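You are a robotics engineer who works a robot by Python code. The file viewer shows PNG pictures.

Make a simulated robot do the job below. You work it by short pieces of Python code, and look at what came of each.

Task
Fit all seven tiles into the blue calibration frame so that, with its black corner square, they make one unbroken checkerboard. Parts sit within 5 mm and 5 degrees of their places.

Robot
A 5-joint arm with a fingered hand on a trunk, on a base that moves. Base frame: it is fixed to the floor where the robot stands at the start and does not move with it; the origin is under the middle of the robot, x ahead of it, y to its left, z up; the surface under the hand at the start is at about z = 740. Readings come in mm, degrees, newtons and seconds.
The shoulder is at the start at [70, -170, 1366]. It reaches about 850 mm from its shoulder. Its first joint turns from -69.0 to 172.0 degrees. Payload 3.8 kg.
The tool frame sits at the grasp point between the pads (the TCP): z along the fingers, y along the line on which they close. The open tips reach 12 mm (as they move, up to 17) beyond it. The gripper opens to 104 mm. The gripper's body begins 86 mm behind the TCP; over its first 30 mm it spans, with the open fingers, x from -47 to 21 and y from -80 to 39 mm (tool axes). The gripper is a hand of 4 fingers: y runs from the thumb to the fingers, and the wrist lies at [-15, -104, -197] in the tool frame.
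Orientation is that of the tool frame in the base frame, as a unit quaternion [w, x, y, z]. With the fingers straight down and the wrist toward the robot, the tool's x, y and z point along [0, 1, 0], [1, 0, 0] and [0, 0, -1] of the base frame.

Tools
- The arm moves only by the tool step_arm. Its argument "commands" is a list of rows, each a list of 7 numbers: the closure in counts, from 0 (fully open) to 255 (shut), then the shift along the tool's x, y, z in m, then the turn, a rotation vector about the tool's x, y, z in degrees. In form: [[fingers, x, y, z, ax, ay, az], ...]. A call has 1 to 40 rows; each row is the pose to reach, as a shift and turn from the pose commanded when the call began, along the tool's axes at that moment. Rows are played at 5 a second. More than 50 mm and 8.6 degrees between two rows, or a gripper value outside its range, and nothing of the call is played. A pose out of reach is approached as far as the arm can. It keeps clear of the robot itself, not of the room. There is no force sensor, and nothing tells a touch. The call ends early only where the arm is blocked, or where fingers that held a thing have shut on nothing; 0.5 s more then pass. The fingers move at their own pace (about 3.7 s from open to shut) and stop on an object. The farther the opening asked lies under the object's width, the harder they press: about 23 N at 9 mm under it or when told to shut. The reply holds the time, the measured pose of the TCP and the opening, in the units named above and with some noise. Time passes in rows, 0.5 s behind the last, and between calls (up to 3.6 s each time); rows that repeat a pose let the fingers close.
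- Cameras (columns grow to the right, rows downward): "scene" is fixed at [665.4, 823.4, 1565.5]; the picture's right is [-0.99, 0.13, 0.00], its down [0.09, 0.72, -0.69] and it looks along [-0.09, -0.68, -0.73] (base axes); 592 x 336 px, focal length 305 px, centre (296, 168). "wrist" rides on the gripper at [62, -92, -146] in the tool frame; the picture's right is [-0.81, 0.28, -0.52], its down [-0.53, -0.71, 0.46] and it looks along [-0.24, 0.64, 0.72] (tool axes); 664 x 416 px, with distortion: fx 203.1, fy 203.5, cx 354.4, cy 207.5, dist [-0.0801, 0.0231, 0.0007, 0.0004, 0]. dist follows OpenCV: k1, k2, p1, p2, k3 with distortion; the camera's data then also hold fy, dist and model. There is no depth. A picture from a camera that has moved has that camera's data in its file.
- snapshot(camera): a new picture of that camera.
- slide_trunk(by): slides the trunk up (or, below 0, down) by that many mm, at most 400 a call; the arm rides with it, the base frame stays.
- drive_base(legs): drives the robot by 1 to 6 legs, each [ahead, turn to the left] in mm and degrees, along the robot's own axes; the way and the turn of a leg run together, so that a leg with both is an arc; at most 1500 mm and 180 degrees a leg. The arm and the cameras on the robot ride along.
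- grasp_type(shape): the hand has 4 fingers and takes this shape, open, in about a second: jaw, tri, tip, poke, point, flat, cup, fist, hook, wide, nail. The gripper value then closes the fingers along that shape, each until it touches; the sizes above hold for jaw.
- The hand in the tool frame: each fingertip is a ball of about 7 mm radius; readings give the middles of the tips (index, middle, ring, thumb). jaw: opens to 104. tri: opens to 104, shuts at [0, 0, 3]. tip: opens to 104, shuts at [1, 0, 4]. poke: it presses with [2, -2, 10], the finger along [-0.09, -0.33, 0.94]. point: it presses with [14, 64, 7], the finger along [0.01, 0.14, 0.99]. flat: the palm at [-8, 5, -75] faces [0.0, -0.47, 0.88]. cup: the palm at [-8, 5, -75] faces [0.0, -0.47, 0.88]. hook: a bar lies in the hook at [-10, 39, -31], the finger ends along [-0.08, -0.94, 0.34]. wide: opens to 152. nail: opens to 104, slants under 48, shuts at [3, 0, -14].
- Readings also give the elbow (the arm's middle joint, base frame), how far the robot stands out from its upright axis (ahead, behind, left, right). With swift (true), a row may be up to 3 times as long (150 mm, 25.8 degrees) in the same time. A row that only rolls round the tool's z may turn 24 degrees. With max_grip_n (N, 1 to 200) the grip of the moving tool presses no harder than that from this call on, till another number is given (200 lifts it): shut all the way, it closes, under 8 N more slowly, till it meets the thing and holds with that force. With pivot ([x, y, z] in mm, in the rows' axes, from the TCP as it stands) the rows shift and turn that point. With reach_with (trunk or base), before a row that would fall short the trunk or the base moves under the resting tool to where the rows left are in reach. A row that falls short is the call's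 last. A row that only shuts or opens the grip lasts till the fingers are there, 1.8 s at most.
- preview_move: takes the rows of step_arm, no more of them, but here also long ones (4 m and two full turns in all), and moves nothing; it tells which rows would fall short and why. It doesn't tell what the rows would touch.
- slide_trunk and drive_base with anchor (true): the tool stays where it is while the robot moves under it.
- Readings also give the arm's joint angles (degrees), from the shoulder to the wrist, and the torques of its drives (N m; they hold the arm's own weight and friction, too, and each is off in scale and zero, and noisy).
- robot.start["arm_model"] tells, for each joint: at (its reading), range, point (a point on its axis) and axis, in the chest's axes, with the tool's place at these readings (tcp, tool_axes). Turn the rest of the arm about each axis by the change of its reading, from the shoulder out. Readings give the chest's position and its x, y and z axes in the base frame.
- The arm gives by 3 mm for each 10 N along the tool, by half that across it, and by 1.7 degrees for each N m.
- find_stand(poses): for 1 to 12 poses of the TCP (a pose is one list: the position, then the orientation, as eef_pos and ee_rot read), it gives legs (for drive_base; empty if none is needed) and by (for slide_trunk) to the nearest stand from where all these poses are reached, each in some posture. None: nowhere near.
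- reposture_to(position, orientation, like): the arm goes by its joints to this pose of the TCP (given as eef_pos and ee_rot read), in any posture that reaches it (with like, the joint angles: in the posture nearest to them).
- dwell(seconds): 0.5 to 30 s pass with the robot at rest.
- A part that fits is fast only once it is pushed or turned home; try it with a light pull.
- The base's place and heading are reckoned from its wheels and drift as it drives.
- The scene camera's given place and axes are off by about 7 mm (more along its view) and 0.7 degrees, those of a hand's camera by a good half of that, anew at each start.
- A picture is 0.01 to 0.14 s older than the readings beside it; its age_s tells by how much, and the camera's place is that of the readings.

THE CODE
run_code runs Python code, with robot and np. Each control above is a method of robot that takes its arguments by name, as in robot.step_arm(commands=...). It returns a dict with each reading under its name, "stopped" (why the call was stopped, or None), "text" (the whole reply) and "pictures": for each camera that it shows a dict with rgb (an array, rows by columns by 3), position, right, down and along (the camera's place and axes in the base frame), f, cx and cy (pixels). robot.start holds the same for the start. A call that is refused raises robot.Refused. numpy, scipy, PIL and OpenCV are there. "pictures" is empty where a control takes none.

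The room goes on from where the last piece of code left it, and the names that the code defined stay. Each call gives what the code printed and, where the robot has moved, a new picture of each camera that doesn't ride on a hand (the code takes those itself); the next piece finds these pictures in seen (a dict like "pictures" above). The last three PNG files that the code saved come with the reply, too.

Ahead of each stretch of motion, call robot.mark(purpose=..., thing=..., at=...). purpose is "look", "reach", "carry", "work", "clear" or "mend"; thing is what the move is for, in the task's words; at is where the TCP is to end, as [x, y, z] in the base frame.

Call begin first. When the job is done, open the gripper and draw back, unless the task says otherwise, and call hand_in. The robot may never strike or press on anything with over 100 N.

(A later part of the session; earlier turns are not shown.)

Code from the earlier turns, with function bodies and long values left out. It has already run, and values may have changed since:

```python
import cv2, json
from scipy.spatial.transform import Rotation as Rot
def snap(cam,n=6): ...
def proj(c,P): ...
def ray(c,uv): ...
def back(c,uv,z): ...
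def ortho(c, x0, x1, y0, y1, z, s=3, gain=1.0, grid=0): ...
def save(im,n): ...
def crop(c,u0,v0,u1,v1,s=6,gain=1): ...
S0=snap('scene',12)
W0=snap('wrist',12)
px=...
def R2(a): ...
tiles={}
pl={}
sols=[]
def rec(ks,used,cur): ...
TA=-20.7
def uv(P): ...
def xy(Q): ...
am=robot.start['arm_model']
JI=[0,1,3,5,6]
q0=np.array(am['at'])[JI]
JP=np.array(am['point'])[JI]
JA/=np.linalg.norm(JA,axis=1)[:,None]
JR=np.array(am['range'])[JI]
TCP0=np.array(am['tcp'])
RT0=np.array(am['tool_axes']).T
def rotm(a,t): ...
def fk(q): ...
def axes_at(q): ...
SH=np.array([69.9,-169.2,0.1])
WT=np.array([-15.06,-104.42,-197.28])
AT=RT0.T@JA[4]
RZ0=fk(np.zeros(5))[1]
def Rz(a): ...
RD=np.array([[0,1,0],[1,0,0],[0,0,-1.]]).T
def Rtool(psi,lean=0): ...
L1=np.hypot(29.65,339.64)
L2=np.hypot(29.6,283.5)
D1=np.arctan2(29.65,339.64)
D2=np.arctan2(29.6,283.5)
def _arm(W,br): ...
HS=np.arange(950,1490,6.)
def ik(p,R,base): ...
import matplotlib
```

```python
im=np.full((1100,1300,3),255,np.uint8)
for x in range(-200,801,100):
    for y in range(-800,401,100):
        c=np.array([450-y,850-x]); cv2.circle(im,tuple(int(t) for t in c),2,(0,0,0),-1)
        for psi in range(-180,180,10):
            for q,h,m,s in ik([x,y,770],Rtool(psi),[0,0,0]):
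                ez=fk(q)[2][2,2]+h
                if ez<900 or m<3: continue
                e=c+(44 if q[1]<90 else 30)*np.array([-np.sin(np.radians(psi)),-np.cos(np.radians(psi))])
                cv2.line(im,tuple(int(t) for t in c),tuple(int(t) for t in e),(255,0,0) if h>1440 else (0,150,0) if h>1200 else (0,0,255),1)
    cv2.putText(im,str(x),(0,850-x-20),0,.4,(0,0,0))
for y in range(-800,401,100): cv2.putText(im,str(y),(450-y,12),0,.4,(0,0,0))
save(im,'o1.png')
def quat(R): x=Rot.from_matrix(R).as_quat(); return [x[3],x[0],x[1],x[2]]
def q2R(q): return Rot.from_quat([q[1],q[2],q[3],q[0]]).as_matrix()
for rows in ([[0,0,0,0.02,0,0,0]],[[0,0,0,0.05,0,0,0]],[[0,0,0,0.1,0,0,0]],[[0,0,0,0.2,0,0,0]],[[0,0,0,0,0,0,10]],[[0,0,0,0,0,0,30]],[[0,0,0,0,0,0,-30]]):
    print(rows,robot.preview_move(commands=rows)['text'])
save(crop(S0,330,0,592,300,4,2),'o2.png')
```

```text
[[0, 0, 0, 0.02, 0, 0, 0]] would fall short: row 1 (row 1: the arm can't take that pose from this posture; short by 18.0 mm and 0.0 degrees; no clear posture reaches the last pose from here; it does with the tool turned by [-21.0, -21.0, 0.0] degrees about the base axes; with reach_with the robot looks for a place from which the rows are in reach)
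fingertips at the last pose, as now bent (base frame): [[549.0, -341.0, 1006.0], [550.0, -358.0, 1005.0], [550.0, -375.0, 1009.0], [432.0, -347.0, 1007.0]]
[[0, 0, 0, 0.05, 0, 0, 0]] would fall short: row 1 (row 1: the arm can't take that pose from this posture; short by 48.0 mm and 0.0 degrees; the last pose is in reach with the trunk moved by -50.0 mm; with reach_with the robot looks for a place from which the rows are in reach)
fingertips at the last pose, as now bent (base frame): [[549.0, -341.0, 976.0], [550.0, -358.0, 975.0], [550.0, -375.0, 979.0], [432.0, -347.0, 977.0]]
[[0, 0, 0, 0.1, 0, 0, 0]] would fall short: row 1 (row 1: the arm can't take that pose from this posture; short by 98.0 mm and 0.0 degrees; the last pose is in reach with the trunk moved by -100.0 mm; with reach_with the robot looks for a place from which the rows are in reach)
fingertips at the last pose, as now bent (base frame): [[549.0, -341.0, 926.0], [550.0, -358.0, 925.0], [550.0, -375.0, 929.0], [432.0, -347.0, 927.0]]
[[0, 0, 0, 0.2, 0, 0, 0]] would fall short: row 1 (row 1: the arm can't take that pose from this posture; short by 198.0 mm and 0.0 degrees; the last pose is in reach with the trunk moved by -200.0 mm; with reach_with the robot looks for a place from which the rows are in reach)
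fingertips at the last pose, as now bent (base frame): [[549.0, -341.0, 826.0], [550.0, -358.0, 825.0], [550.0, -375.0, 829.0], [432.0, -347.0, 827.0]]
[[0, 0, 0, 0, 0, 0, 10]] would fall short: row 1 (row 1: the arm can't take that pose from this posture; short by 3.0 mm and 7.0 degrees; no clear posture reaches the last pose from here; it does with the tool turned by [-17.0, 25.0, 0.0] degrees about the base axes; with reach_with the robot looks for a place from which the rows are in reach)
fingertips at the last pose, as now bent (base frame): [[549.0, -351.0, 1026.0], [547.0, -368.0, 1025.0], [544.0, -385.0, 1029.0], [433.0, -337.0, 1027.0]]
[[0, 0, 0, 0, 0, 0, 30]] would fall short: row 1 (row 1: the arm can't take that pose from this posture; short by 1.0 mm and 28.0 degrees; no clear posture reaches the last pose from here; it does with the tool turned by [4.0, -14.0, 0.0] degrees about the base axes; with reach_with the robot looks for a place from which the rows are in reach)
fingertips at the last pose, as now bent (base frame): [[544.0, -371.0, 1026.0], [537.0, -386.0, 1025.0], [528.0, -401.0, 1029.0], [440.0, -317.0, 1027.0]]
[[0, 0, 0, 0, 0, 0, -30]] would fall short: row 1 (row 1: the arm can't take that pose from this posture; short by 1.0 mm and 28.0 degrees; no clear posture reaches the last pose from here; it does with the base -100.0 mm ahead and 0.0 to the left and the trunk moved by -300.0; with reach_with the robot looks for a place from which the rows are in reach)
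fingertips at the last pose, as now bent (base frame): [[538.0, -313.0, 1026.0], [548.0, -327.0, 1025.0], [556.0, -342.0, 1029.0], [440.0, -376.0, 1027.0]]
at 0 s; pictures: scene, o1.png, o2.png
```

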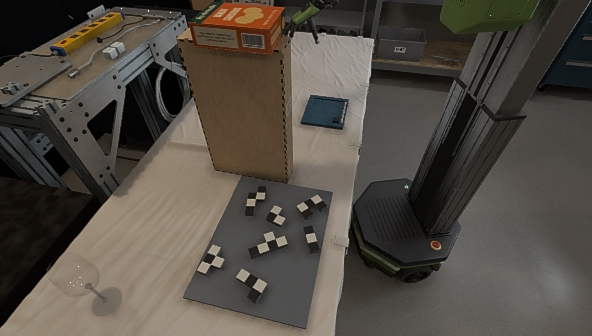

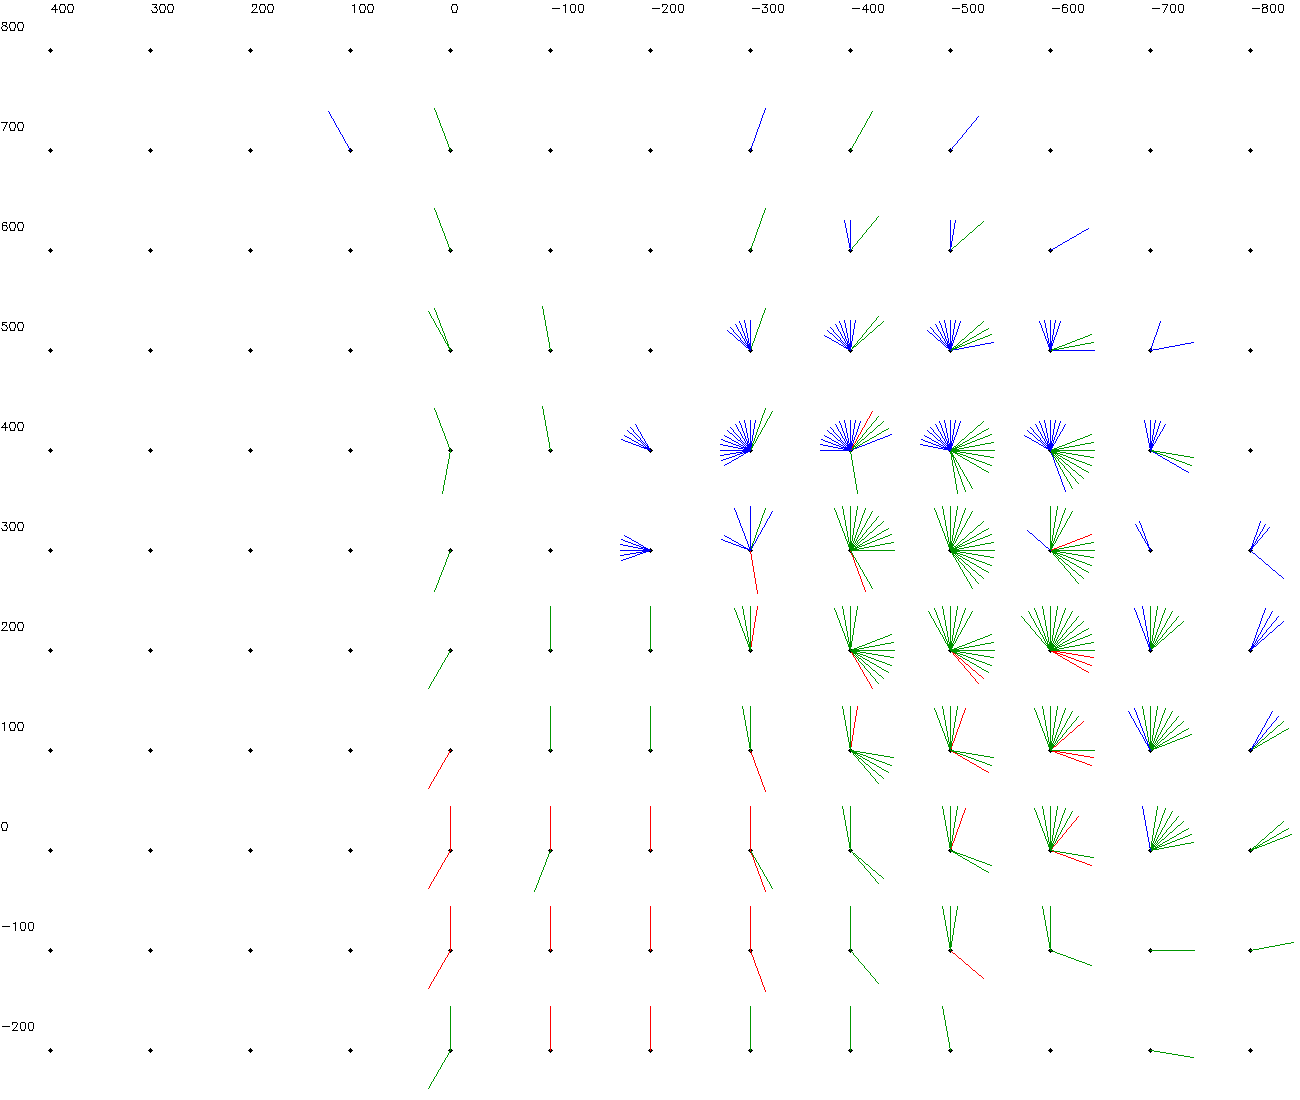

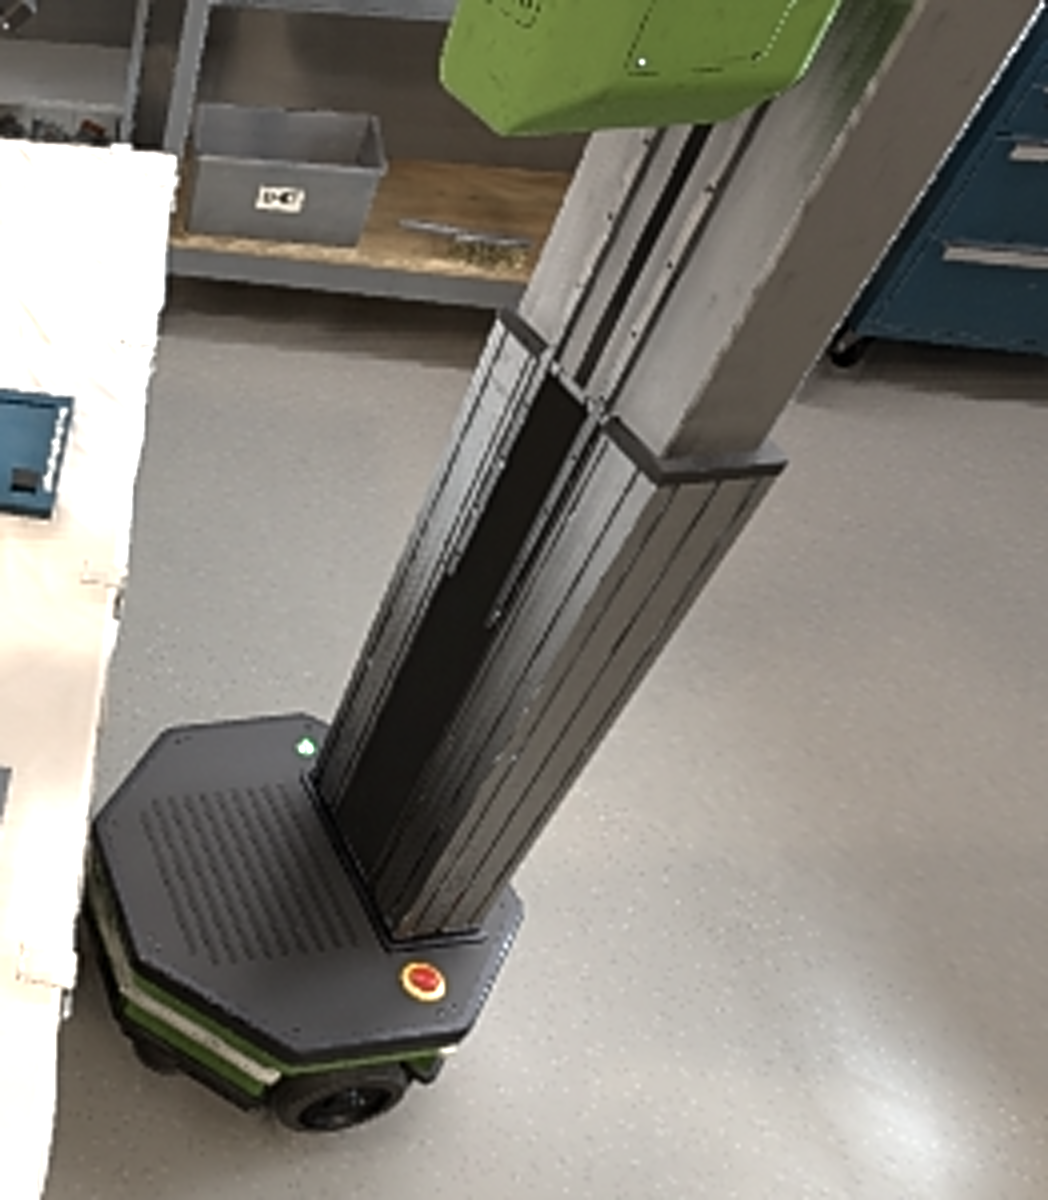

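```python
for n,p,z in [('wheel',(345,1130),0),('wheelc',(345,1095),80),('fl',(135,955),280),('f',(93,825),280),('fr',(160,735),280),('r',(305,715),280),('l',(290,1055),280),('bl',(470,1030),280),('b',(522,905),280)]:
    print(n,back(S0,np.array(p)/4+[330,0],z).round())
# all planning below in table axes (u,v,z)
BOX=[(np.array([518,243,740.]),np.array([808,330,1228.])),(np.array([542,190,1222.]),np.array([750,350,1285.]))]
HSP=np.array([[0,40,-5,14],[-12,40,-5,14],[0,-40,-5,14],[-12,35,-55,38],[-12,-10,-100,45],[-15,-60,-140,48],[-15,-104,-197,55],[62,-92,-146,38]],float)
def spheres(q,h,base):
    p,R,pts=fk(q); S=[np.c_[HSP[:,:3]@R.T+p,HSP[:,3]]]
    t=np.linspace(0,1,6)[:,None]
    S.append(np.c_[pts[2]+(pts[3]-pts[2])*t,np.linspace(68,52,6)]); S.append(np.c_[pts[1]+(pts[2]-pts[1])*t,np.full(6,72)])
    S=np.vstack(S); S[:,:3]=S[:,:3]@Rz(base[2]).T+[base[0],base[1],h]; return S
def clear(S):
    return min((np.linalg.norm(np.maximum(0,np.maximum(lo-S[:,:3],S[:,:3]-hi)),axis=1)-S[:,3]).min() for lo,hi in BOX)
sol=sols[0]
F0=np.array([464.6-56,-113-70])
def tile_tab(k): t=tiles[k]['pose']; return np.array([*uv(t[:2]),t[2]-TA])
def grasp_poses(k,ij,psi):
    r,i,j,_=sol[k]; loc=R2(-90*r)@((np.array(ij)-[i,j])*28); t=tile_tab(k)
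    return (t[:2]+R2(t[2])@loc,(psi-90*r+t[2]+180)%360-180),(F0+np.array(ij)*28,psi)
def search(P,psi,us=(-10,),hs=(90,),top=2,z=775):
    out=[]
    for ub in us:
        for hd in hs:
            for vb in np.arange(max(-600,P[1]-650),min(600,P[1]+200),20):
                for q,h,m,s in ik([*P,z],Rtool(psi),[ub,vb,hd]):
                    S=spheres(q,h,[ub,vb,hd]); c=clear(S); ez=(S[8:,2]-S[8:,3]).min()-760
                    sc=min(m/15,(q[2]-15)/25,c/50,abs(s)/0.08,(1487-h)/90,ez/80,(h-980)/80)
                    out.append((round(sc,2),ub,round(vb),hd,q.round().tolist(),round(h),round(c),round(s,3)))
    out.sort(key=lambda x:-x[0]); return [[float(a) if not isinstance(a,list) else a for a in o] for o in out[:top]]
G=[('L',(1.85,5),-90),('U',(0.95,2),-90),('U',(0,3),180),('N',(3.5,3.2),0),('V',(.5,1.1),0),('V',(.2,.5),90),('I',(2.1,0),90),('I',(2.1,0),-90),('T',(3.5,1.05),0),('Y',(1.5,2.8),0),('Y',(1.5,2.8),180)]
for g in G:
    for nm,(P,psi) in zip(('pick','place'),grasp_poses(*g)):
        print(g,nm,P.round(),round(psi)); print('   90:',search(P,psi,top=1)); print('   any:',search(P,psi,(-10,-70,-130),range(40,141,10),top=2))
```

```text
wheel [-41. 253.   0.]
wheelc [-23. 239.  80.]
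fl [249. 121. 280.]
f [249. -71. 280.]
fr [ 118. -208.  280.]
r [ -94. -217.  280.]
l [112. 266. 280.]
bl [-101.  263.  280.]
b [-241.  115.  280.]
('L', (1.85, 5), -90) pick [533. 696.] 73
   90: [[1.28, -10.0, 506.0, 90.0, [-47.0, 54.0, 75.0, 2.0, 68.0], 1364.0, 75.0, 0.167]]
   any: [[1.45, -10.0, 326.0, 110.0, [-44.0, 57.0, 62.0, 2.0, 85.0], 1355.0, 73.0, 0.144], [1.38, -70.0, 446.0, 100.0, [-45.0, 56.0, 57.0, 14.0, 77.0], 1352.0, 132.0, 0.196]]
('L', (1.85, 5), -90) place [460. -43.] -90
   90: [[0.15, -10.0, -500.0, 90.0, [53.0, 28.0, 19.0, -108.0, 152.0], 1230.0, 141.0, -0.203]]
   any: [[1.22, -70.0, 140.0, 40.0, [-3.0, 29.0, 73.0, -93.0, 125.0], 1377.0, 141.0, -0.097], [1.22, -130.0, 140.0, 40.0, [7.0, 32.0, 63.0, -92.0, 120.0], 1355.0, 141.0, -0.098]]
('U', (0.95, 2), -90) pick [427. 445.] 46
   90: [[0.75, -10.0, 75.0, 90.0, [-15.0, 32.0, 86.0, -47.0, 59.0], 1370.0, 88.0, -0.06]]
   any: [[1.37, -130.0, 395.0, 70.0, [-45.0, 55.0, 88.0, -16.0, 73.0], 1345.0, 88.0, 0.113], [1.27, -70.0, 475.0, 60.0, [-47.0, 49.0, 93.0, -14.0, 60.0], 1359.0, 88.0, 0.101]]
('U', (0.95, 2), -90) place [ 435. -127.] -90
   90: [[0.23, -10.0, -600.0, 90.0, [53.0, 25.0, 22.0, -112.0, 155.0], 1223.0, 228.0, -0.14]]
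   any: [[1.24, -130.0, 60.0, 40.0, [3.0, 31.0, 65.0, -91.0, 122.0], 1372.0, 228.0, -0.099], [1.15, -130.0, 40.0, 40.0, [3.0, 31.0, 72.0, -98.0, 122.0], 1347.0, 228.0, -0.092]]
('U', (0, 3), 180) pick [427. 406.] -44
   90: [[0.95, -10.0, 156.0, 90.0, [-10.0, 27.0, 83.0, -99.0, 132.0], 1379.0, 47.0, -0.094]]
   any: [[0.95, -10.0, 576.0, 40.0, [-39.0, 46.0, 126.0, -93.0, 112.0], 1251.0, 47.0, -0.166], [0.95, -10.0, 596.0, 40.0, [-42.0, 47.0, 123.0, -87.0, 114.0], 1268.0, 47.0, -0.155]]
('U', (0, 3), 180) place [409. -99.] 180
   90: [[0.7, -10.0, -540.0, 90.0, [-56.0, 127.0, 75.0, 64.0, 49.0], 1066.0, 272.0, -0.144]]
   any: [[0.75, -10.0, -460.0, 80.0, [-55.0, 133.0, 87.0, 56.0, 45.0], 1077.0, 272.0, -0.125], [0.7, -10.0, -540.0, 90.0, [-56.0, 127.0, 75.0, 64.0, 49.0], 1066.0, 272.0, -0.144]]
('N', (3.5, 3.2), 0) pick [607. 424.] 14
   90: [[-0.15, -10.0, 154.0, 90.0, [-0.0, 36.0, 33.0, -25.0, 79.0], 1451.0, -8.0, -0.086]]
   any: [[-0.0, -10.0, 194.0, 100.0, [-6.0, 37.0, 17.0, -9.0, 91.0], 1471.0, 0.0, -0.058], [-0.0, -10.0, 174.0, 140.0, [-53.0, 32.0, 26.0, -1.0, 148.0], 1382.0, 0.0, 0.056]]
('N', (3.5, 3.2), 0) place [507. -93.] 0
   90: [[1.45, -10.0, -400.0, 90.0, [-14.0, 38.0, 85.0, -73.0, 99.0], 1352.0, 255.0, -0.116]]
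   any: [[1.6, -10.0, -280.0, 70.0, [-17.0, 39.0, 113.0, -88.0, 84.0], 1249.0, 255.0, -0.128], [1.6, -10.0, -260.0, 70.0, [-21.0, 40.0, 112.0, -84.0, 87.0], 1265.0, 255.0, -0.128]]
('V', (0.5, 1.1), 0) pick [532. 471.] -104
   90: []
   any: [[1.13, -70.0, 501.0, 50.0, [22.0, 26.0, 44.0, -97.0, 137.0], 1362.0, 72.0, -0.09], [0.94, -130.0, 521.0, 50.0, [30.0, 32.0, 39.0, -99.0, 130.0], 1303.0, 72.0, -0.101]]
('V', (0.5, 1.1), 0) place [ 423. -152.] 0
   90: [[1.67, -10.0, -360.0, 90.0, [-39.0, 44.0, 119.0, -89.0, 116.0], 1283.0, 344.0, -0.155]]
   any: [[1.7, -70.0, -340.0, 80.0, [-30.0, 43.0, 110.0, -81.0, 102.0], 1296.0, 344.0, -0.136], [1.69, -70.0, -360.0, 80.0, [-26.0, 41.0, 110.0, -84.0, 99.0], 1289.0, 344.0, -0.135]]
('V', (0.2, 0.5), 90) pick [518. 483.] -14
   90: [[1.41, -10.0, 153.0, 90.0, [-5.0, 36.0, 77.0, -81.0, 104.0], 1346.0, 76.0, -0.113]]
   any: [[1.7, -10.0, 413.0, 60.0, [-21.0, 40.0, 116.0, -89.0, 91.0], 1253.0, 91.0, -0.136], [1.68, -10.0, 433.0, 60.0, [-25.0, 41.0, 114.0, -85.0, 93.0], 1270.0, 92.0, -0.135]]
('V', (0.2, 0.5), 90) place [ 414. -169.] 90
   90: [[0.88, -10.0, -480.0, 90.0, [-53.0, 77.0, 109.0, -19.0, 77.0], 1255.0, 350.0, 0.654]]
   any: [[1.38, -70.0, -320.0, 50.0, [-44.0, 123.0, 121.0, -4.0, 92.0], 1090.0, 350.0, -0.262], [1.36, -70.0, -600.0, 120.0, [-44.0, 54.0, 55.0, 13.0, 77.0], 1365.0, 350.0, 0.176]]
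('I', (2.1, 0), 90) pick [397. 530.] 26
   90: [[1.6, -10.0, 180.0, 90.0, [-19.0, 39.0, 117.0, -86.0, 81.0], 1244.0, 82.0, -0.128]]
   any: [[1.6, -10.0, 180.0, 90.0, [-19.0, 39.0, 117.0, -86.0, 81.0], 1244.0, 82.0, -0.128], [1.52, -10.0, 160.0, 90.0, [-14.0, 37.0, 115.0, -88.0, 78.0], 1236.0, 89.0, -0.121]]
('I', (2.1, 0), 90) place [ 467. -183.] 90
   90: [[0.89, -10.0, -500.0, 90.0, [-53.0, 79.0, 98.0, -8.0, 79.0], 1259.0, 354.0, 0.724]]
   any: [[1.38, -10.0, -420.0, 60.0, [-45.0, 122.0, 119.0, -8.0, 99.0], 1094.0, 355.0, -0.259], [1.34, -70.0, -320.0, 50.0, [-46.0, 120.0, 110.0, 6.0, 89.0], 1098.0, 355.0, -0.264]]
('I', (2.1, 0), -90) pick [397. 530.] -154
   90: [[0.41, -10.0, 60.0, 90.0, [-60.0, 139.0, 63.0, 83.0, 33.0], 1015.0, 69.0, -0.063]]
   any: [[0.41, -10.0, 60.0, 90.0, [-60.0, 139.0, 63.0, 83.0, 33.0], 1015.0, 69.0, -0.063], [0.19, -10.0, 160.0, 80.0, [-63.0, 144.0, 81.0, 66.0, 26.0], 1090.0, 68.0, -0.084]]
('I', (2.1, 0), -90) place [ 467. -183.] -90
   90: []
   any: [[1.22, -70.0, 0.0, 40.0, [-1.0, 30.0, 72.0, -93.0, 125.0], 1376.0, 274.0, -0.097], [1.22, -130.0, 0.0, 40.0, [8.0, 32.0, 62.0, -92.0, 119.0], 1350.0, 274.0, -0.097]]
('T', (3.5, 1.05), 0) pick [654. 667.] -8
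   90: [[1.02, -10.0, 217.0, 90.0, [30.0, 43.0, 41.0, -69.0, 76.0], 1239.0, 97.0, -0.109]]
   any: [[1.36, -10.0, 377.0, 80.0, [12.0, 37.0, 50.0, -58.0, 81.0], 1349.0, 116.0, -0.109], [1.31, -10.0, 397.0, 80.0, [10.0, 37.0, 48.0, -54.0, 82.0], 1367.0, 126.0, -0.112]]
('T', (3.5, 1.05), 0) place [ 507. -154.] 0
   90: [[1.45, -10.0, -460.0, 90.0, [-14.0, 38.0, 85.0, -73.0, 99.0], 1352.0, 312.0, -0.116]]
   any: [[1.6, -10.0, -340.0, 70.0, [-17.0, 39.0, 113.0, -88.0, 84.0], 1250.0, 312.0, -0.128], [1.6, -10.0, -320.0, 70.0, [-21.0, 40.0, 112.0, -84.0, 87.0], 1265.0, 312.0, -0.128]]
('Y', (1.5, 2.8), 0) pick [519. 572.] 129
   90: [[0.06, -10.0, 402.0, 90.0, [-65.0, 76.0, 73.0, 39.0, 43.0], 1282.0, 10.0, 0.803]]
   any: [[0.89, -70.0, 582.0, 40.0, [-53.0, 128.0, 82.0, 58.0, 52.0], 1061.0, 60.0, -0.134], [0.81, -130.0, 342.0, 70.0, [-53.0, 115.0, 60.0, 64.0, 66.0], 1052.0, 41.0, -0.229]]
('Y', (1.5, 2.8), 0) place [ 451. -105.] 0
   90: [[1.74, -10.0, -320.0, 90.0, [-36.0, 43.0, 109.0, -81.0, 114.0], 1315.0, 289.0, -0.139]]
   any: [[1.74, -10.0, -320.0, 90.0, [-36.0, 43.0, 109.0, -81.0, 114.0], 1315.0, 289.0, -0.139], [1.73, -10.0, -340.0, 90.0, [-32.0, 42.0, 108.0, -83.0, 111.0], 1314.0, 289.0, -0.138]]
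('Y', (1.5, 2.8), 180) pick [519. 572.] -51
   90: [[1.27, -10.0, 222.0, 90.0, [17.0, 31.0, 49.0, -92.0, 125.0], 1355.0, 127.0, -0.102]]
   any: [[1.45, -10.0, 582.0, 60.0, [-18.0, 34.0, 96.0, -93.0, 118.0], 1338.0, 154.0, -0.122], [1.41, -70.0, 562.0, 60.0, [-8.0, 34.0, 81.0, -87.0, 112.0], 1351.0, 169.0, -0.113]]
('Y', (1.5, 2.8), 180) place [ 451. -105.] 180
   90: [[0.52, -10.0, -540.0, 90.0, [-58.0, 125.0, 66.0, 71.0, 46.0], 1061.0, 278.0, -0.151]]
   any: [[0.75, -10.0, -480.0, 80.0, [-55.0, 133.0, 77.0, 67.0, 45.0], 1046.0, 278.0, -0.1], [0.58, -10.0, -400.0, 70.0, [-54.0, 138.0, 87.0, 61.0, 40.0], 1056.0, 278.0, -0.087]]
at 0 s; pictures: none, as the robot has not moved
```

```python
robot.mark(purpose='reach',thing='N-shaped tile',at=[735,200,775])
r=robot.grasp_type(shape='tri'); print(r['text']); LAST=r
x=robot.snapshot(camera='wrist'); print(x.keys())
cs=[robot.snapshot(camera='wrist')['pictures']['wrist'] for i in range(5)]
for c in cs: print(c['position'],c['right'].tolist(),c['age_s'],c['rgb'].mean())
W1=snap('wrist',8)
save(crop(W1,290,130,460,350,5,1.8),'o1.png')
save(crop(W0,290,130,460,350,5,1.8),'o2.png')
Rr=q2R(r['ee_rot'])
print((proj(W1,np.array(r['fingertips'])@Rr.T+r['eef_pos'])-[290,130])*5)
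print(Rr.T@(W1['position']-r['eef_pos']))
```

```text
clock: 0.9
eef_pos: [491.7, -346.8, 1027.8]
ee_rot: [0.0, 0.707, 0.708, 0.0]
grip_width: 101.7
shape: tri
fingertips: [[9.2, 58.6, 3.4], [-8.9, 59.8, 3.8], [-25.2, -7.5, -50.1], [0.1, -58.9, 1.4]]
joint angles: [-53.0, 131.3, 0.0, 113.0, 0.0, -23.1, 131.3]
joint torques: [10.64, 5.54, -0.43, -2.94, -0.01, -0.24, 0.17]
elbow: [266.2, -427.3, 1475.3]
trunk travel left (down, up): [-818.0, 122.0]
robot x, y, heading: [2.4, 0.5, 0.0]
stands out: [567.0, 272.0, 309.0, 501.0]
chest position: [1.2, -0.2, 1365.2]
chest axes: [[1.0, 0.0, 0.0], [0.0, 1.0, 0.0002], [0.0, -0.0002, 1.0]]
dict_keys(['stopped', 'text', 'taken', 'pictures'])
[ 397.9 -284.9 1175.2] [0.2767, -0.8105, 0.5162] 0.026 92.03349093489342
[ 397.9 -284.9 1175.2] [0.2767, -0.8105, 0.5162] 0.026 90.04764973354958
[ 397.9 -284.9 1175.2] [0.2767, -0.8105, 0.5162] 0.026 82.28014944392956
[ 397.9 -284.9 1175.2] [0.2767, -0.8105, 0.5162] 0.026 83.87180693929564
[ 397.9 -284.9 1175.2] [0.2767, -0.8105, 0.5162] 0.026 81.84870732931726
[[354.11 332.8 ]
 [419.85 374.5 ]
 [624.34 587.76]
 [205.82 908.14]]
[  62.03  -93.71 -147.4 ]
at 1 s; pictures: scene, o1.png, o2.png
```

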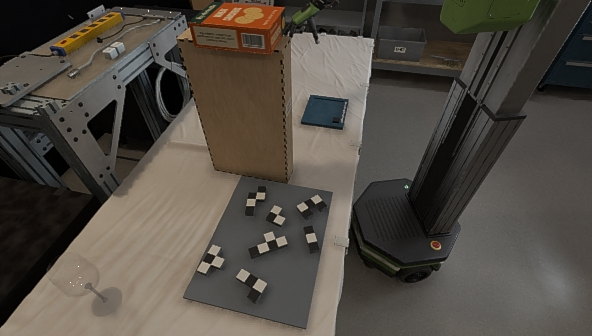

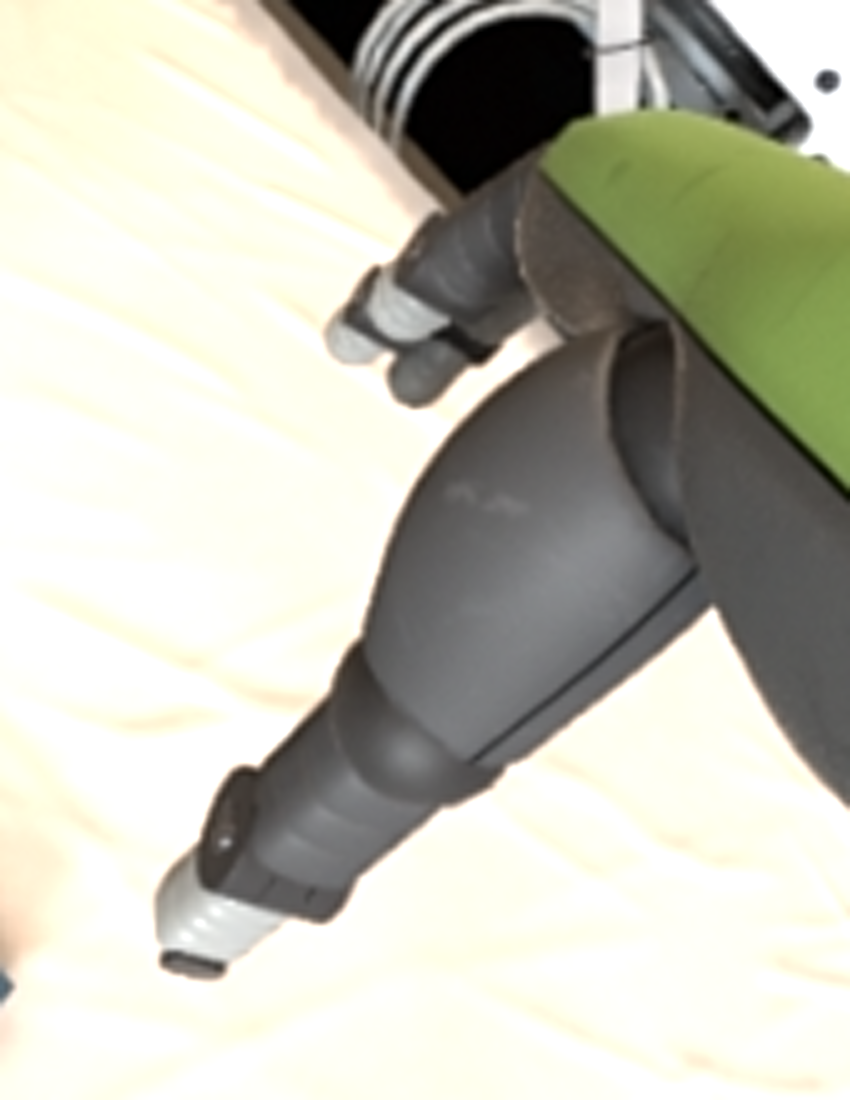

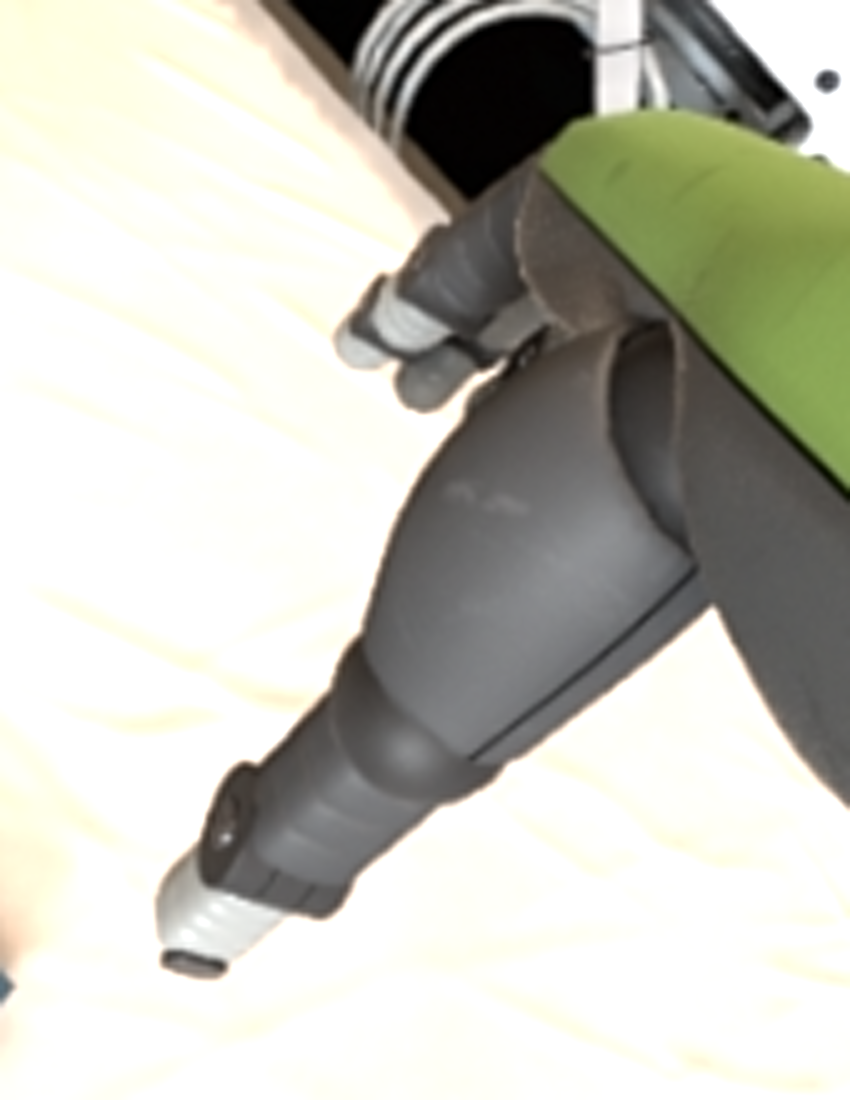

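```python
import time
from scipy.optimize import least_squares, minimize
from scipy.interpolate import RegularGridInterpolator as RGI
GR={'N':((4,4.0),0,1),'L':((1.82,5),-90,1),'U':((0.95,2),-90,1),'V':((.5,1),0,2),'I':((2.2,0),90,1),'T':((3.5,1),0,2),'Y':((1.5,3),180,2)}
def stand_score(P,psi,b,z=768,full=False):
    best=(-1,None,None,None,None)
    for q,h,m,s in ik([*P,z],Rtool(psi),b):
        S=spheres(q,h,b); c=clear(S[10:]); ez=(S[8:,2]-S[8:,3]).min()-760
        sc=min(m/12,(q[2]-15)/25,c/60,abs(s)/0.08,(1487-h)/90,ez/80,(h-980)/60,1.2)
        if sc>best[0]: best=(sc,q,h,clear(S),s)
    return best if full else best[0]
US=np.arange(-230,11,40.);HD=np.arange(30,131,10.);VS=np.arange(-600,681,40.)
t0=time.time();VOL={};seq=[]
for k in 'NLUVITY':
    for nm,(P,psi) in zip(('pick','place'),grasp_poses(k,*GR[k][:2])):
        V=np.full((len(US),len(VS),len(HD)),-1.)
        for a,u in enumerate(US):
            for b,v in enumerate(VS):
                if not -620<v-P[1]<350: continue
                for c,hd in enumerate(HD): V[a,b,c]=stand_score(P,psi,[u,v,hd])
        VOL[k,nm]=V; seq.append((k,nm,P,psi))
print(time.time()-t0)
def arc(b,s,t):
    a=np.radians(b[2]+t/2); ch=s*np.sinc(t/360); return np.array([b[0]+ch*np.cos(a),b[1]+ch*np.sin(a),b[2]+t])
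GRID=np.stack(np.meshgrid(US,VS,HD,indexing='ij'),-1).reshape(-1,3)
prev=np.array([[0,0,90.]]);cost=np.zeros(1);hist=[]
for k,nm,P,psi in seq:
    V=VOL[k,nm].ravel(); ok=V>min(0.8,V.max()-0.15); cur=GRID[ok]
    d=cur[None,:,:2]-prev[:,None,:2]; a=np.radians((cur[None,:,2]+prev[:,None,2])/2)
    lat=np.abs(-d[...,0]*np.sin(a)+d[...,1]*np.cos(a))
    C=cost[:,None]+np.linalg.norm(d,axis=-1)+4*np.abs(cur[None,:,2]-prev[:,None,2])+15*np.maximum(0,lat-8)-1200*V[ok][None]
    hist.append((cur,C.argmin(0))); cost=C.min(0); prev=cur
i=cost.argmin();ST={}
for (k,nm,P,psi),(cur,bk) in list(zip(seq,hist))[::-1]: ST[k,nm]=cur[i]; i=bk[i]
for k,nm,P,psi in seq: print(k,nm,P.round(),round(psi),ST[k,nm],[np.round(x,2) for x in stand_score(P,psi,ST[k,nm],full=True)])
```

```text
4.077725648880005
N pick [615. 449.] 14 [-70. 280. 120.] [np.float64(0.45), array([-50.89,  42.35,  30.05,   0.87, 135.06]), np.float64(1358.12), np.float64(24.26), np.float64(0.08)]
N place [521. -71.] 0 [-70. 240.  50.] [np.float64(1.15), array([-42.26,  54.33,  59.72,  -4.3 ,  92.5 ]), np.float64(1359.0), np.float64(229.46), np.float64(0.09)]
L pick [534. 695.] 73 [-70. 280. 110.] [np.float64(1.2), array([-50.93,  70.25,  56.71,  10.55,  99.92]), np.float64(1270.3), np.float64(101.53), np.float64(0.32)]
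L place [460. -43.] -90 [-70. 280.  30.] [np.float64(1.13), array([  0.7 ,  33.25,  60.29, -78.39, 114.34]), np.float64(1384.98), np.float64(141.32), np.float64(-0.11)]
U pick [427. 445.] 46 [-110.  240.   80.] [np.float64(1.13), array([-52.42,  74.97, 106.19, -36.38, 101.99]), np.float64(1256.69), np.float64(77.78), np.float64(0.2)]
U place [ 435. -127.] -90 [-150.  200.   30.] [np.float64(1.2), array([ 10.2 ,  35.42,  53.38, -79.33, 108.57]), np.float64(1349.87), np.float64(228.47), np.float64(-0.12)]
V pick [530. 471.] -104 [ 10. 360.  60.] [np.float64(0.93), array([ 22.97,  18.23,  38.16, -95.7 , 151.4 ]), np.float64(1402.29), np.float64(72.41), np.float64(-0.08)]
V place [ 423. -155.] 0 [-150.  160.   40.] [np.float64(1.2), array([-50.4 ,  68.33,  80.88, -15.48, 100.21]), np.float64(1297.48), np.float64(346.79), np.float64(0.2)]
I pick [398. 527.] 26 [-70. 280.  90.] [np.float64(1.18), array([-41.63,  51.99, 110.47, -63.99, 101.86]), np.float64(1291.66), np.float64(79.47), np.float64(-0.09)]
I place [ 470. -183.] 90 [ -70. -160.   90.] [np.float64(1.08), array([-53.  ,  43.58,  45.33,  44.67,  43.57]), np.float64(1377.37), np.float64(354.64), np.float64(0.24)]
T pick [654. 666.] -8 [-30. 200.  90.] [np.float64(1.01), array([ 36.96,  45.32,  40.25, -73.23,  70.73]), np.float64(1173.94), np.float64(102.16), np.float64(-0.08)]
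T place [ 507. -155.] 0 [-30. 160.  40.] [np.float64(1.13), array([-43.78,  56.34,  76.58, -14.27,  86.88]), np.float64(1345.49), np.float64(313.64), np.float64(0.09)]
Y pick [514. 569.] -51 [ 10. 240.  90.] [np.float64(1.2), array([ 12.04,  28.91,  53.11, -91.8 , 128.22]), np.float64(1372.16), np.float64(116.42), np.float64(-0.1)]
Y place [451. -99.] 180 [  10. -480.   80.] [np.float64(0.8), array([-52.13, 134.02,  80.53,  64.97,  47.17]), np.float64(1028.28), np.float64(272.0), np.float64(-0.09)]
at 1 s; pictures: none, as the robot has not moved
```

```python
def stand_score(P,psi,b,z=768,full=False):
    best=(-1,None,None,None,None)
    for q,h,m,s in ik([*P,z],Rtool(psi),b):
        S=spheres(q,h,b); c=clear(np.r_[S[8:13],S[14:]]); ez=(S[8:,2]-S[8:,3]).min()-760
        sc=min(m/12,(q[2]-15)/25,c/60,abs(s)/0.08,(1487-h)/90,ez/80,(h-980)/60,1.2)
        if sc>best[0]: best=(sc,q,h,clear(S),s)
    return best if full else best[0]
P,psi=seq[0][2:]
res=[]
for u in(10,-30,-70,-110):
    for v in range(200,520,40):
        for hd in range(60,131,5):
            f=stand_score(P,psi,[u,v,hd],full=True)
            if f[0]>0.5:
                S=spheres(f[1],f[2],[u,v,hd]); res.append((round(float(f[0]),2),u,v,hd,f[1].round(),round(f[2]),round(f[4],3),[round(clear(S[i:i+1])) for i in range(3,14)]))
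for r_ in sorted(res,key=lambda x:-x[0])[:25]: print(r_)
for q in ([-45,45,125,-85,110],[-50,50,125,-70,100],[-45,35,110,-70,110],[-55,45,115,-50,100],[-50,55,135,-80,100]):
    p,R,pts=fk(q); S=spheres(q,1400,[0,0,0]); print(q,p,R[:,2],R[:,1],(np.linalg.norm(S[:,:2],axis=1)+S[:,3]).round())
```

```text
(0.59, -110, 480, 90, array([-44.,  51.,  34.,   7., 112.]), 1348, np.float64(0.133), [77, 60, 42, 24, 119, 148, 116, 85, 57, 36, 27])
(0.57, -110, 440, 95, array([-45.,  50.,  33.,   6., 116.]), 1349, np.float64(0.118), [77, 60, 42, 24, 119, 145, 112, 82, 54, 34, 27])
(0.55, -110, 320, 115, array([-55.,  47.,  29.,   6., 136.]), 1320, np.float64(0.117), [77, 60, 42, 24, 119, 152, 117, 84, 55, 33, 27])
(0.53, -110, 400, 100, array([-48.,  50.,  35.,   4., 121.]), 1345, np.float64(0.104), [77, 60, 42, 24, 119, 139, 107, 77, 51, 32, 27])
(0.52, -70, 480, 85, array([-34.,  46.,  35.,   2.,  99.]), 1399, np.float64(0.076), [77, 60, 42, 24, 119, 127, 98, 71, 48, 31, 27])
(0.51, -70, 440, 90, array([-33.,  45.,  32.,   2., 101.]), 1406, np.float64(0.069), [77, 60, 42, 24, 119, 127, 98, 71, 47, 31, 27])
[-45, 45, 125, -85, 110] [ 190.8  -399.27 -502.06] [-0.05  0.06 -1.  ] [ 0.18 -0.98 -0.07] [496. 493. 418. 516. 482. 439. 409. 428. 485. 456. 432. 416. 407. 405. 255. 293. 337. 386. 437. 489.]
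[-50, 50, 125, -70, 100] [ 201.12 -386.51 -505.12] [-0.07  0.1  -0.99] [ 0.5  -0.86 -0.12] [490. 491. 411. 516. 483. 442. 412. 402. 504. 474. 449. 429. 415. 409. 255. 297. 345. 398. 452. 508.]
[-45, 35, 110, -70, 110] [ 144.69 -388.67 -586.81] [-0.03  0.19 -0.98] [ 0.06 -0.98 -0.19] [467. 464. 392. 493. 466. 428. 405. 420. 447. 426. 410. 401. 398. 401. 255. 283. 319. 360. 405. 451.]
[-55, 45, 115, -50, 100] [ 156.64 -373.42 -558.9 ] [-0.04  0.25 -0.97] [ 0.51 -0.82 -0.23] [459. 460. 382. 492. 467. 433. 413. 384. 492. 467. 446. 429. 417. 410. 255. 292. 337. 388. 441. 496.]
[-50, 55, 135, -80, 100] [ 216.49 -371.49 -455.92] [-0.08  0.03 -1.  ] [ 0.56 -0.83 -0.07] [484. 485. 405. 507. 473. 429. 396. 388. 519. 483. 451. 425. 405. 393. 255. 301. 353. 408. 465. 523.]
at 1 s; pictures: none, as the robot has not moved
```

```python
def qof(r): return np.array(r['joint angles'])[JI]
def base_tab(r):
    c=np.array(r['chest position']); ax=np.array(r['chest axes'])[0]
    return np.array([*uv(c),np.degrees(np.arctan2(ax[1],ax[0]))-TA])
def gval(w): return float(np.clip(255*(1-w/104),0,255))
QC=qof(LAST); GC=0.
def rows_for(qs,g0,g1,vmax=42,wmax=7.5,nmin=1):
    qs=np.array([QC]+list(qs),float)
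    d=np.r_[0,np.cumsum(np.linalg.norm(np.diff(qs,axis=0),axis=1)+1e-9)]; s=np.linspace(0,d[-1],200)
    if len(qs)>2:
        from scipy.interpolate import PchipInterpolator as PI
        Q=PI(d,qs)(s)
    else: Q=np.stack([np.interp(s,d,qs[:,i]) for i in range(5)],1)
    F=[fk(q) for q in Q]
    c=np.r_[0,np.cumsum([max(np.linalg.norm(b[0]-a[0])/vmax,np.degrees(Rot.from_matrix(a[1].T@b[1]).magnitude())/wmax,np.abs(qb-qa).max()/9,1e-9) for a,b,qa,qb in zip(F,F[1:],Q,Q[1:])])]
    n=max(nmin,int(np.ceil(c[-1]+(1 if c[-1]>1 else 0)))); w=np.ones(n)
    if n>2: w[0]=w[-1]=.5
    t=np.cumsum(w)/w.sum(); Qs=np.stack([np.interp(t*c[-1],c,Q[:,i]) for i in range(5)],1)
    p0,R0,_=fk(QC); rows=[]
    for q,tt in zip(Qs,t):
        p,R,_=fk(q); rows.append([float(g0+(g1-g0)*min(1,tt*1.3)),*map(float,R0.T@(p-p0)/1000),*map(float,np.degrees(Rot.from_matrix(R0.T@R).as_rotvec()))])
    return rows,Qs
CARRY=np.array([-47,46,118,-72,112.])
rows,Qs=rows_for([CARRY],0,gval(48))
print(len(rows),robot.preview_move(commands=rows)['text'])
FC=np.array([[*xy(F0+[a,b]),753] for a,b in[(-34,-34),(-34,174),(146,174),(146,-34)]])
CT=np.array([62.03,-93.71,-147.4]); CR=q2R(LAST['ee_rot']).T@np.stack([W1['right'],W1['down'],W1['along']],1)
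CR=Rot.from_matrix(CR).as_matrix()
def cam_at(p,R,c=None):
    c=dict(c or W1); M=R@CR; c.update(position=p+R@CT,right=M[:,0],down=M[:,1],along=M[:,2]); return c
for q in Qs:
    p,R,_=fk(q); p=p+[1.3,0,1365.2]; S=spheres(q,1365,[0,0,20.7])
    print(q.round(),p.round(),R[:,2],round(clear(S)),round((S[:,2]-S[:,3]).min()),proj(cam_at(p,R),FC).round().ravel())
```

```text
13 every row is in reach
fingertips at the last pose, as now bent (base frame): [[212.0, -468.0, 826.0], [195.0, -473.0, 824.0], [164.0, -418.0, 884.0], [177.0, -356.0, 838.0]]
[-53. 128. 113. -25. 130.] [ 488. -360. 1025.] [ 0.03  0.01 -1.  ] 299 1015 [180. 467.  46. 347. 208. 245. 289. 327.]
[-52. 120. 114. -29. 129.] [ 476. -386. 1016.] [ 0.07  0.02 -1.  ] 322 1005 [175. 482. -29. 391. 186. 247. 282. 322.]
[-52. 113. 114. -34. 127.] [ 460. -411. 1006.] [ 0.11  0.02 -0.99] 344 992 [ 174.  491. -161.  466.  163.  250.  275.  315.]
[-51. 106. 114. -38. 126.] [ 440. -432.  992.] [ 0.14  0.02 -0.99] 365 978 [ 177.  490. -413.  608.  136.  251.  267.  306.]
[-51.  99. 115. -42. 124.] [ 416. -450.  977.] [ 0.15  0.01 -0.99] 385 962 [ 184.  479. -900.  884.  104.  252.  258.  294.]
[-50.  91. 115. -46. 122.] [ 389. -463.  959.] [ 0.16  0.01 -0.99] 404 945 [  192.   461. -1798.  1399.    65.   253.   248.   280.]
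[-50.  84. 116. -50. 121.] [ 360. -471.  940.] [ 0.16  0.   -0.99] 421 926 [  201.   436. -3291.  2258.    10.   253.   237.   264.]
[-49.  76. 116. -55. 119.] [ 328. -474.  919.] [ 0.14  0.   -0.99] 437 907 [  208.   409. -5377.  3445.   -78.   252.   225.   245.]
[-49.  69. 117. -59. 117.] [ 296. -470.  898.] [ 0.12  0.01 -0.99] 451 887 [  213.   379. -7585.  4644.  -238.   250.   212.   223.]
[-48.  62. 117. -63. 116.] [ 264. -460.  878.] [ 0.09  0.03 -1.  ] 462 868 [  216.   349. -9105.  5344.  -562.   243.   198.   199.]
[-48.  56. 117. -66. 114.] [ 234. -445.  859.] [ 0.06  0.05 -1.  ] 462 848 [  217.   317. -9450.  5275. -1295.   210.   182.   172.]
[-47.  49. 118. -70. 113.] [ 206. -425.  842.] [ 0.02  0.09 -1.  ] 462 829 [  217.   285. -8744.  4574. -3163.    75.   164.   142.]
[-47.  46. 118. -72. 112.] [ 192. -414.  834.] [ 0.01  0.1  -0.99] 462 820 [  216.   268. -8153.  4098. -5143.  -113.   154.   125.]
at 1 s; pictures: scene
```

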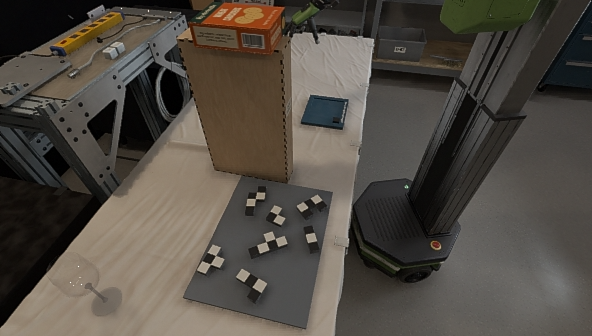

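```python
def brief(r):
    R=q2R(r['ee_rot'])
    print('t',r['clock'],'stop',r['stopped'],'| tcp uvz',np.r_[uv(r['eef_pos']),r['eef_pos'][2]].round(1),'psi %.1f'%(np.degrees(np.arctan2(R[1,1],R[0,1]))-TA),'tilt',np.degrees(R[2,:2]).round(2),'w',r['grip_width'],'q',qof(r),'h',r['chest position'][2],'base',base_tab(r).round(1))
def arm(qs,g=None,**kw):
    global QC,GC,LAST
    g=GC if g is None else g
    rows,Qs=rows_for(qs,GC,g,**kw)
    t=robot.preview_move(commands=rows)['text']
    if not t.startswith('every'): print(t); raise RuntimeError('preview')
    LAST=robot.step_arm(commands=rows); QC=np.array(qs[-1],float); GC=g; brief(LAST)
    if LAST['stopped']: print(LAST['text']); raise RuntimeError('stopped')
    return LAST
def trunk(by):
    global LAST
    LAST=robot.slide_trunk(by=float(by)); brief(LAST); return LAST
def drive(legs):
    global LAST
    LAST=robot.drive_base(legs=[[float(a),float(b)] for a,b in legs]); brief(LAST)
    if LAST['stopped']: print(LAST['text']); raise RuntimeError('stopped')
    return LAST
def mark(p,thing,P): robot.mark(purpose=p,thing=thing,at=[float(round(x)) for x in (*xy(P[:2]),P[2])])
VIEWS=[]
def view(n=6):
    c=snap('wrist',n); c['r']=LAST; VIEWS.append(c); return c
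W1['r']=LAST
robot.mark(purpose='reach',thing='N-shaped tile',at=[192,-414,834])
r=arm([CARRY],gval(48)); print(r['text'])
W2=view(); save(crop(W2,0,0,664,416,2,1.5),'o1.png')
Rr=q2R(r['ee_rot']);print(Rr.T@(W2['position']-r['eef_pos']))
def plan_base(b0,b1,qh=None,verbose=True):
    def path(x):
        out=[];b=np.array(b0,float)
        for s,t in x:
            out+=[arc(b,s*f,t*f) for f in np.linspace(0,1,15)]; b=out[-1]
        return np.array(out)
    best=None
    for t1 in np.arange(-120,121,1.):
        t2=b1[2]-b0[2]-t1; A=np.stack([arc([0,0,b0[2]],1,t1)[:2],arc([0,0,b0[2]+t1],1,t2)[:2]],1)
        if abs(np.linalg.det(A))<1e-3: continue
        s=np.linalg.solve(A,np.array(b1[:2])-b0[:2]); x=[(s[0],t1),(s[1],t2)]; c=sum(np.hypot(a,4*b) for a,b in x)
        if best is not None and c>best[0]: continue
        B=path(x)
        if B[:,0].max()>max(15,b0[0]+3): continue
        cl=min(clear(spheres(*qh,b)) for b in B)
        if cl<40: continue
        best=(c,x,cl)
    if verbose: print('legs',np.round(best[1],1).tolist(),'clear',round(best[2]))
    return best[1]
legs=plan_base(base_tab(LAST),[-98,320,113],(QC,1365))
```

```text
t 3.9 stop None | tcp uvz [ 323.2 -319.6  836.2] psi -56.2 tilt [ 1.72 -6.02] w 47.5 q [-47.6  46.3 118.5 -71.8 112.4] h 1365.2 base [ 0.9  0.4 20.7]
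clock: 3.9
eef_pos: [189.4, -413.2, 836.2]
ee_rot: [-0.054, 0.992, 0.113, 0.009]
grip_width: 47.5
shape: tri
fingertips: [[9.1, 31.5, 4.2], [-8.7, 30.5, 4.2], [-25.4, -7.7, -55.8], [-0.1, -30.2, 2.0]]
joint angles: [-47.6, 46.3, 0.0, 118.5, 0.0, -71.8, 112.4]
joint torques: [-2.93, 6.2, 0.1, 1.89, 0.0, -0.04, 0.17]
elbow: [-82.1, -413.8, 1186.5]
joints allow a turn about the tool's z of: [0.0, 0.0]
trunk travel left (down, up): [-818.0, 122.0]
robot x, y, heading: [2.4, 0.5, 0.0]
stands out: [272.0, 272.0, 309.0, 492.0]
chest position: [1.0, -0.0, 1365.2]
chest axes: [[1.0, 0.0, 0.0002], [0.0, 1.0, 0.0], [-0.0002, 0.0, 1.0]]
[  62.59  -93.93 -146.12]
legs [[-29.1, 74.0], [354.3, 18.3]] clear 62
at 4 s; pictures: scene, o1.png
```

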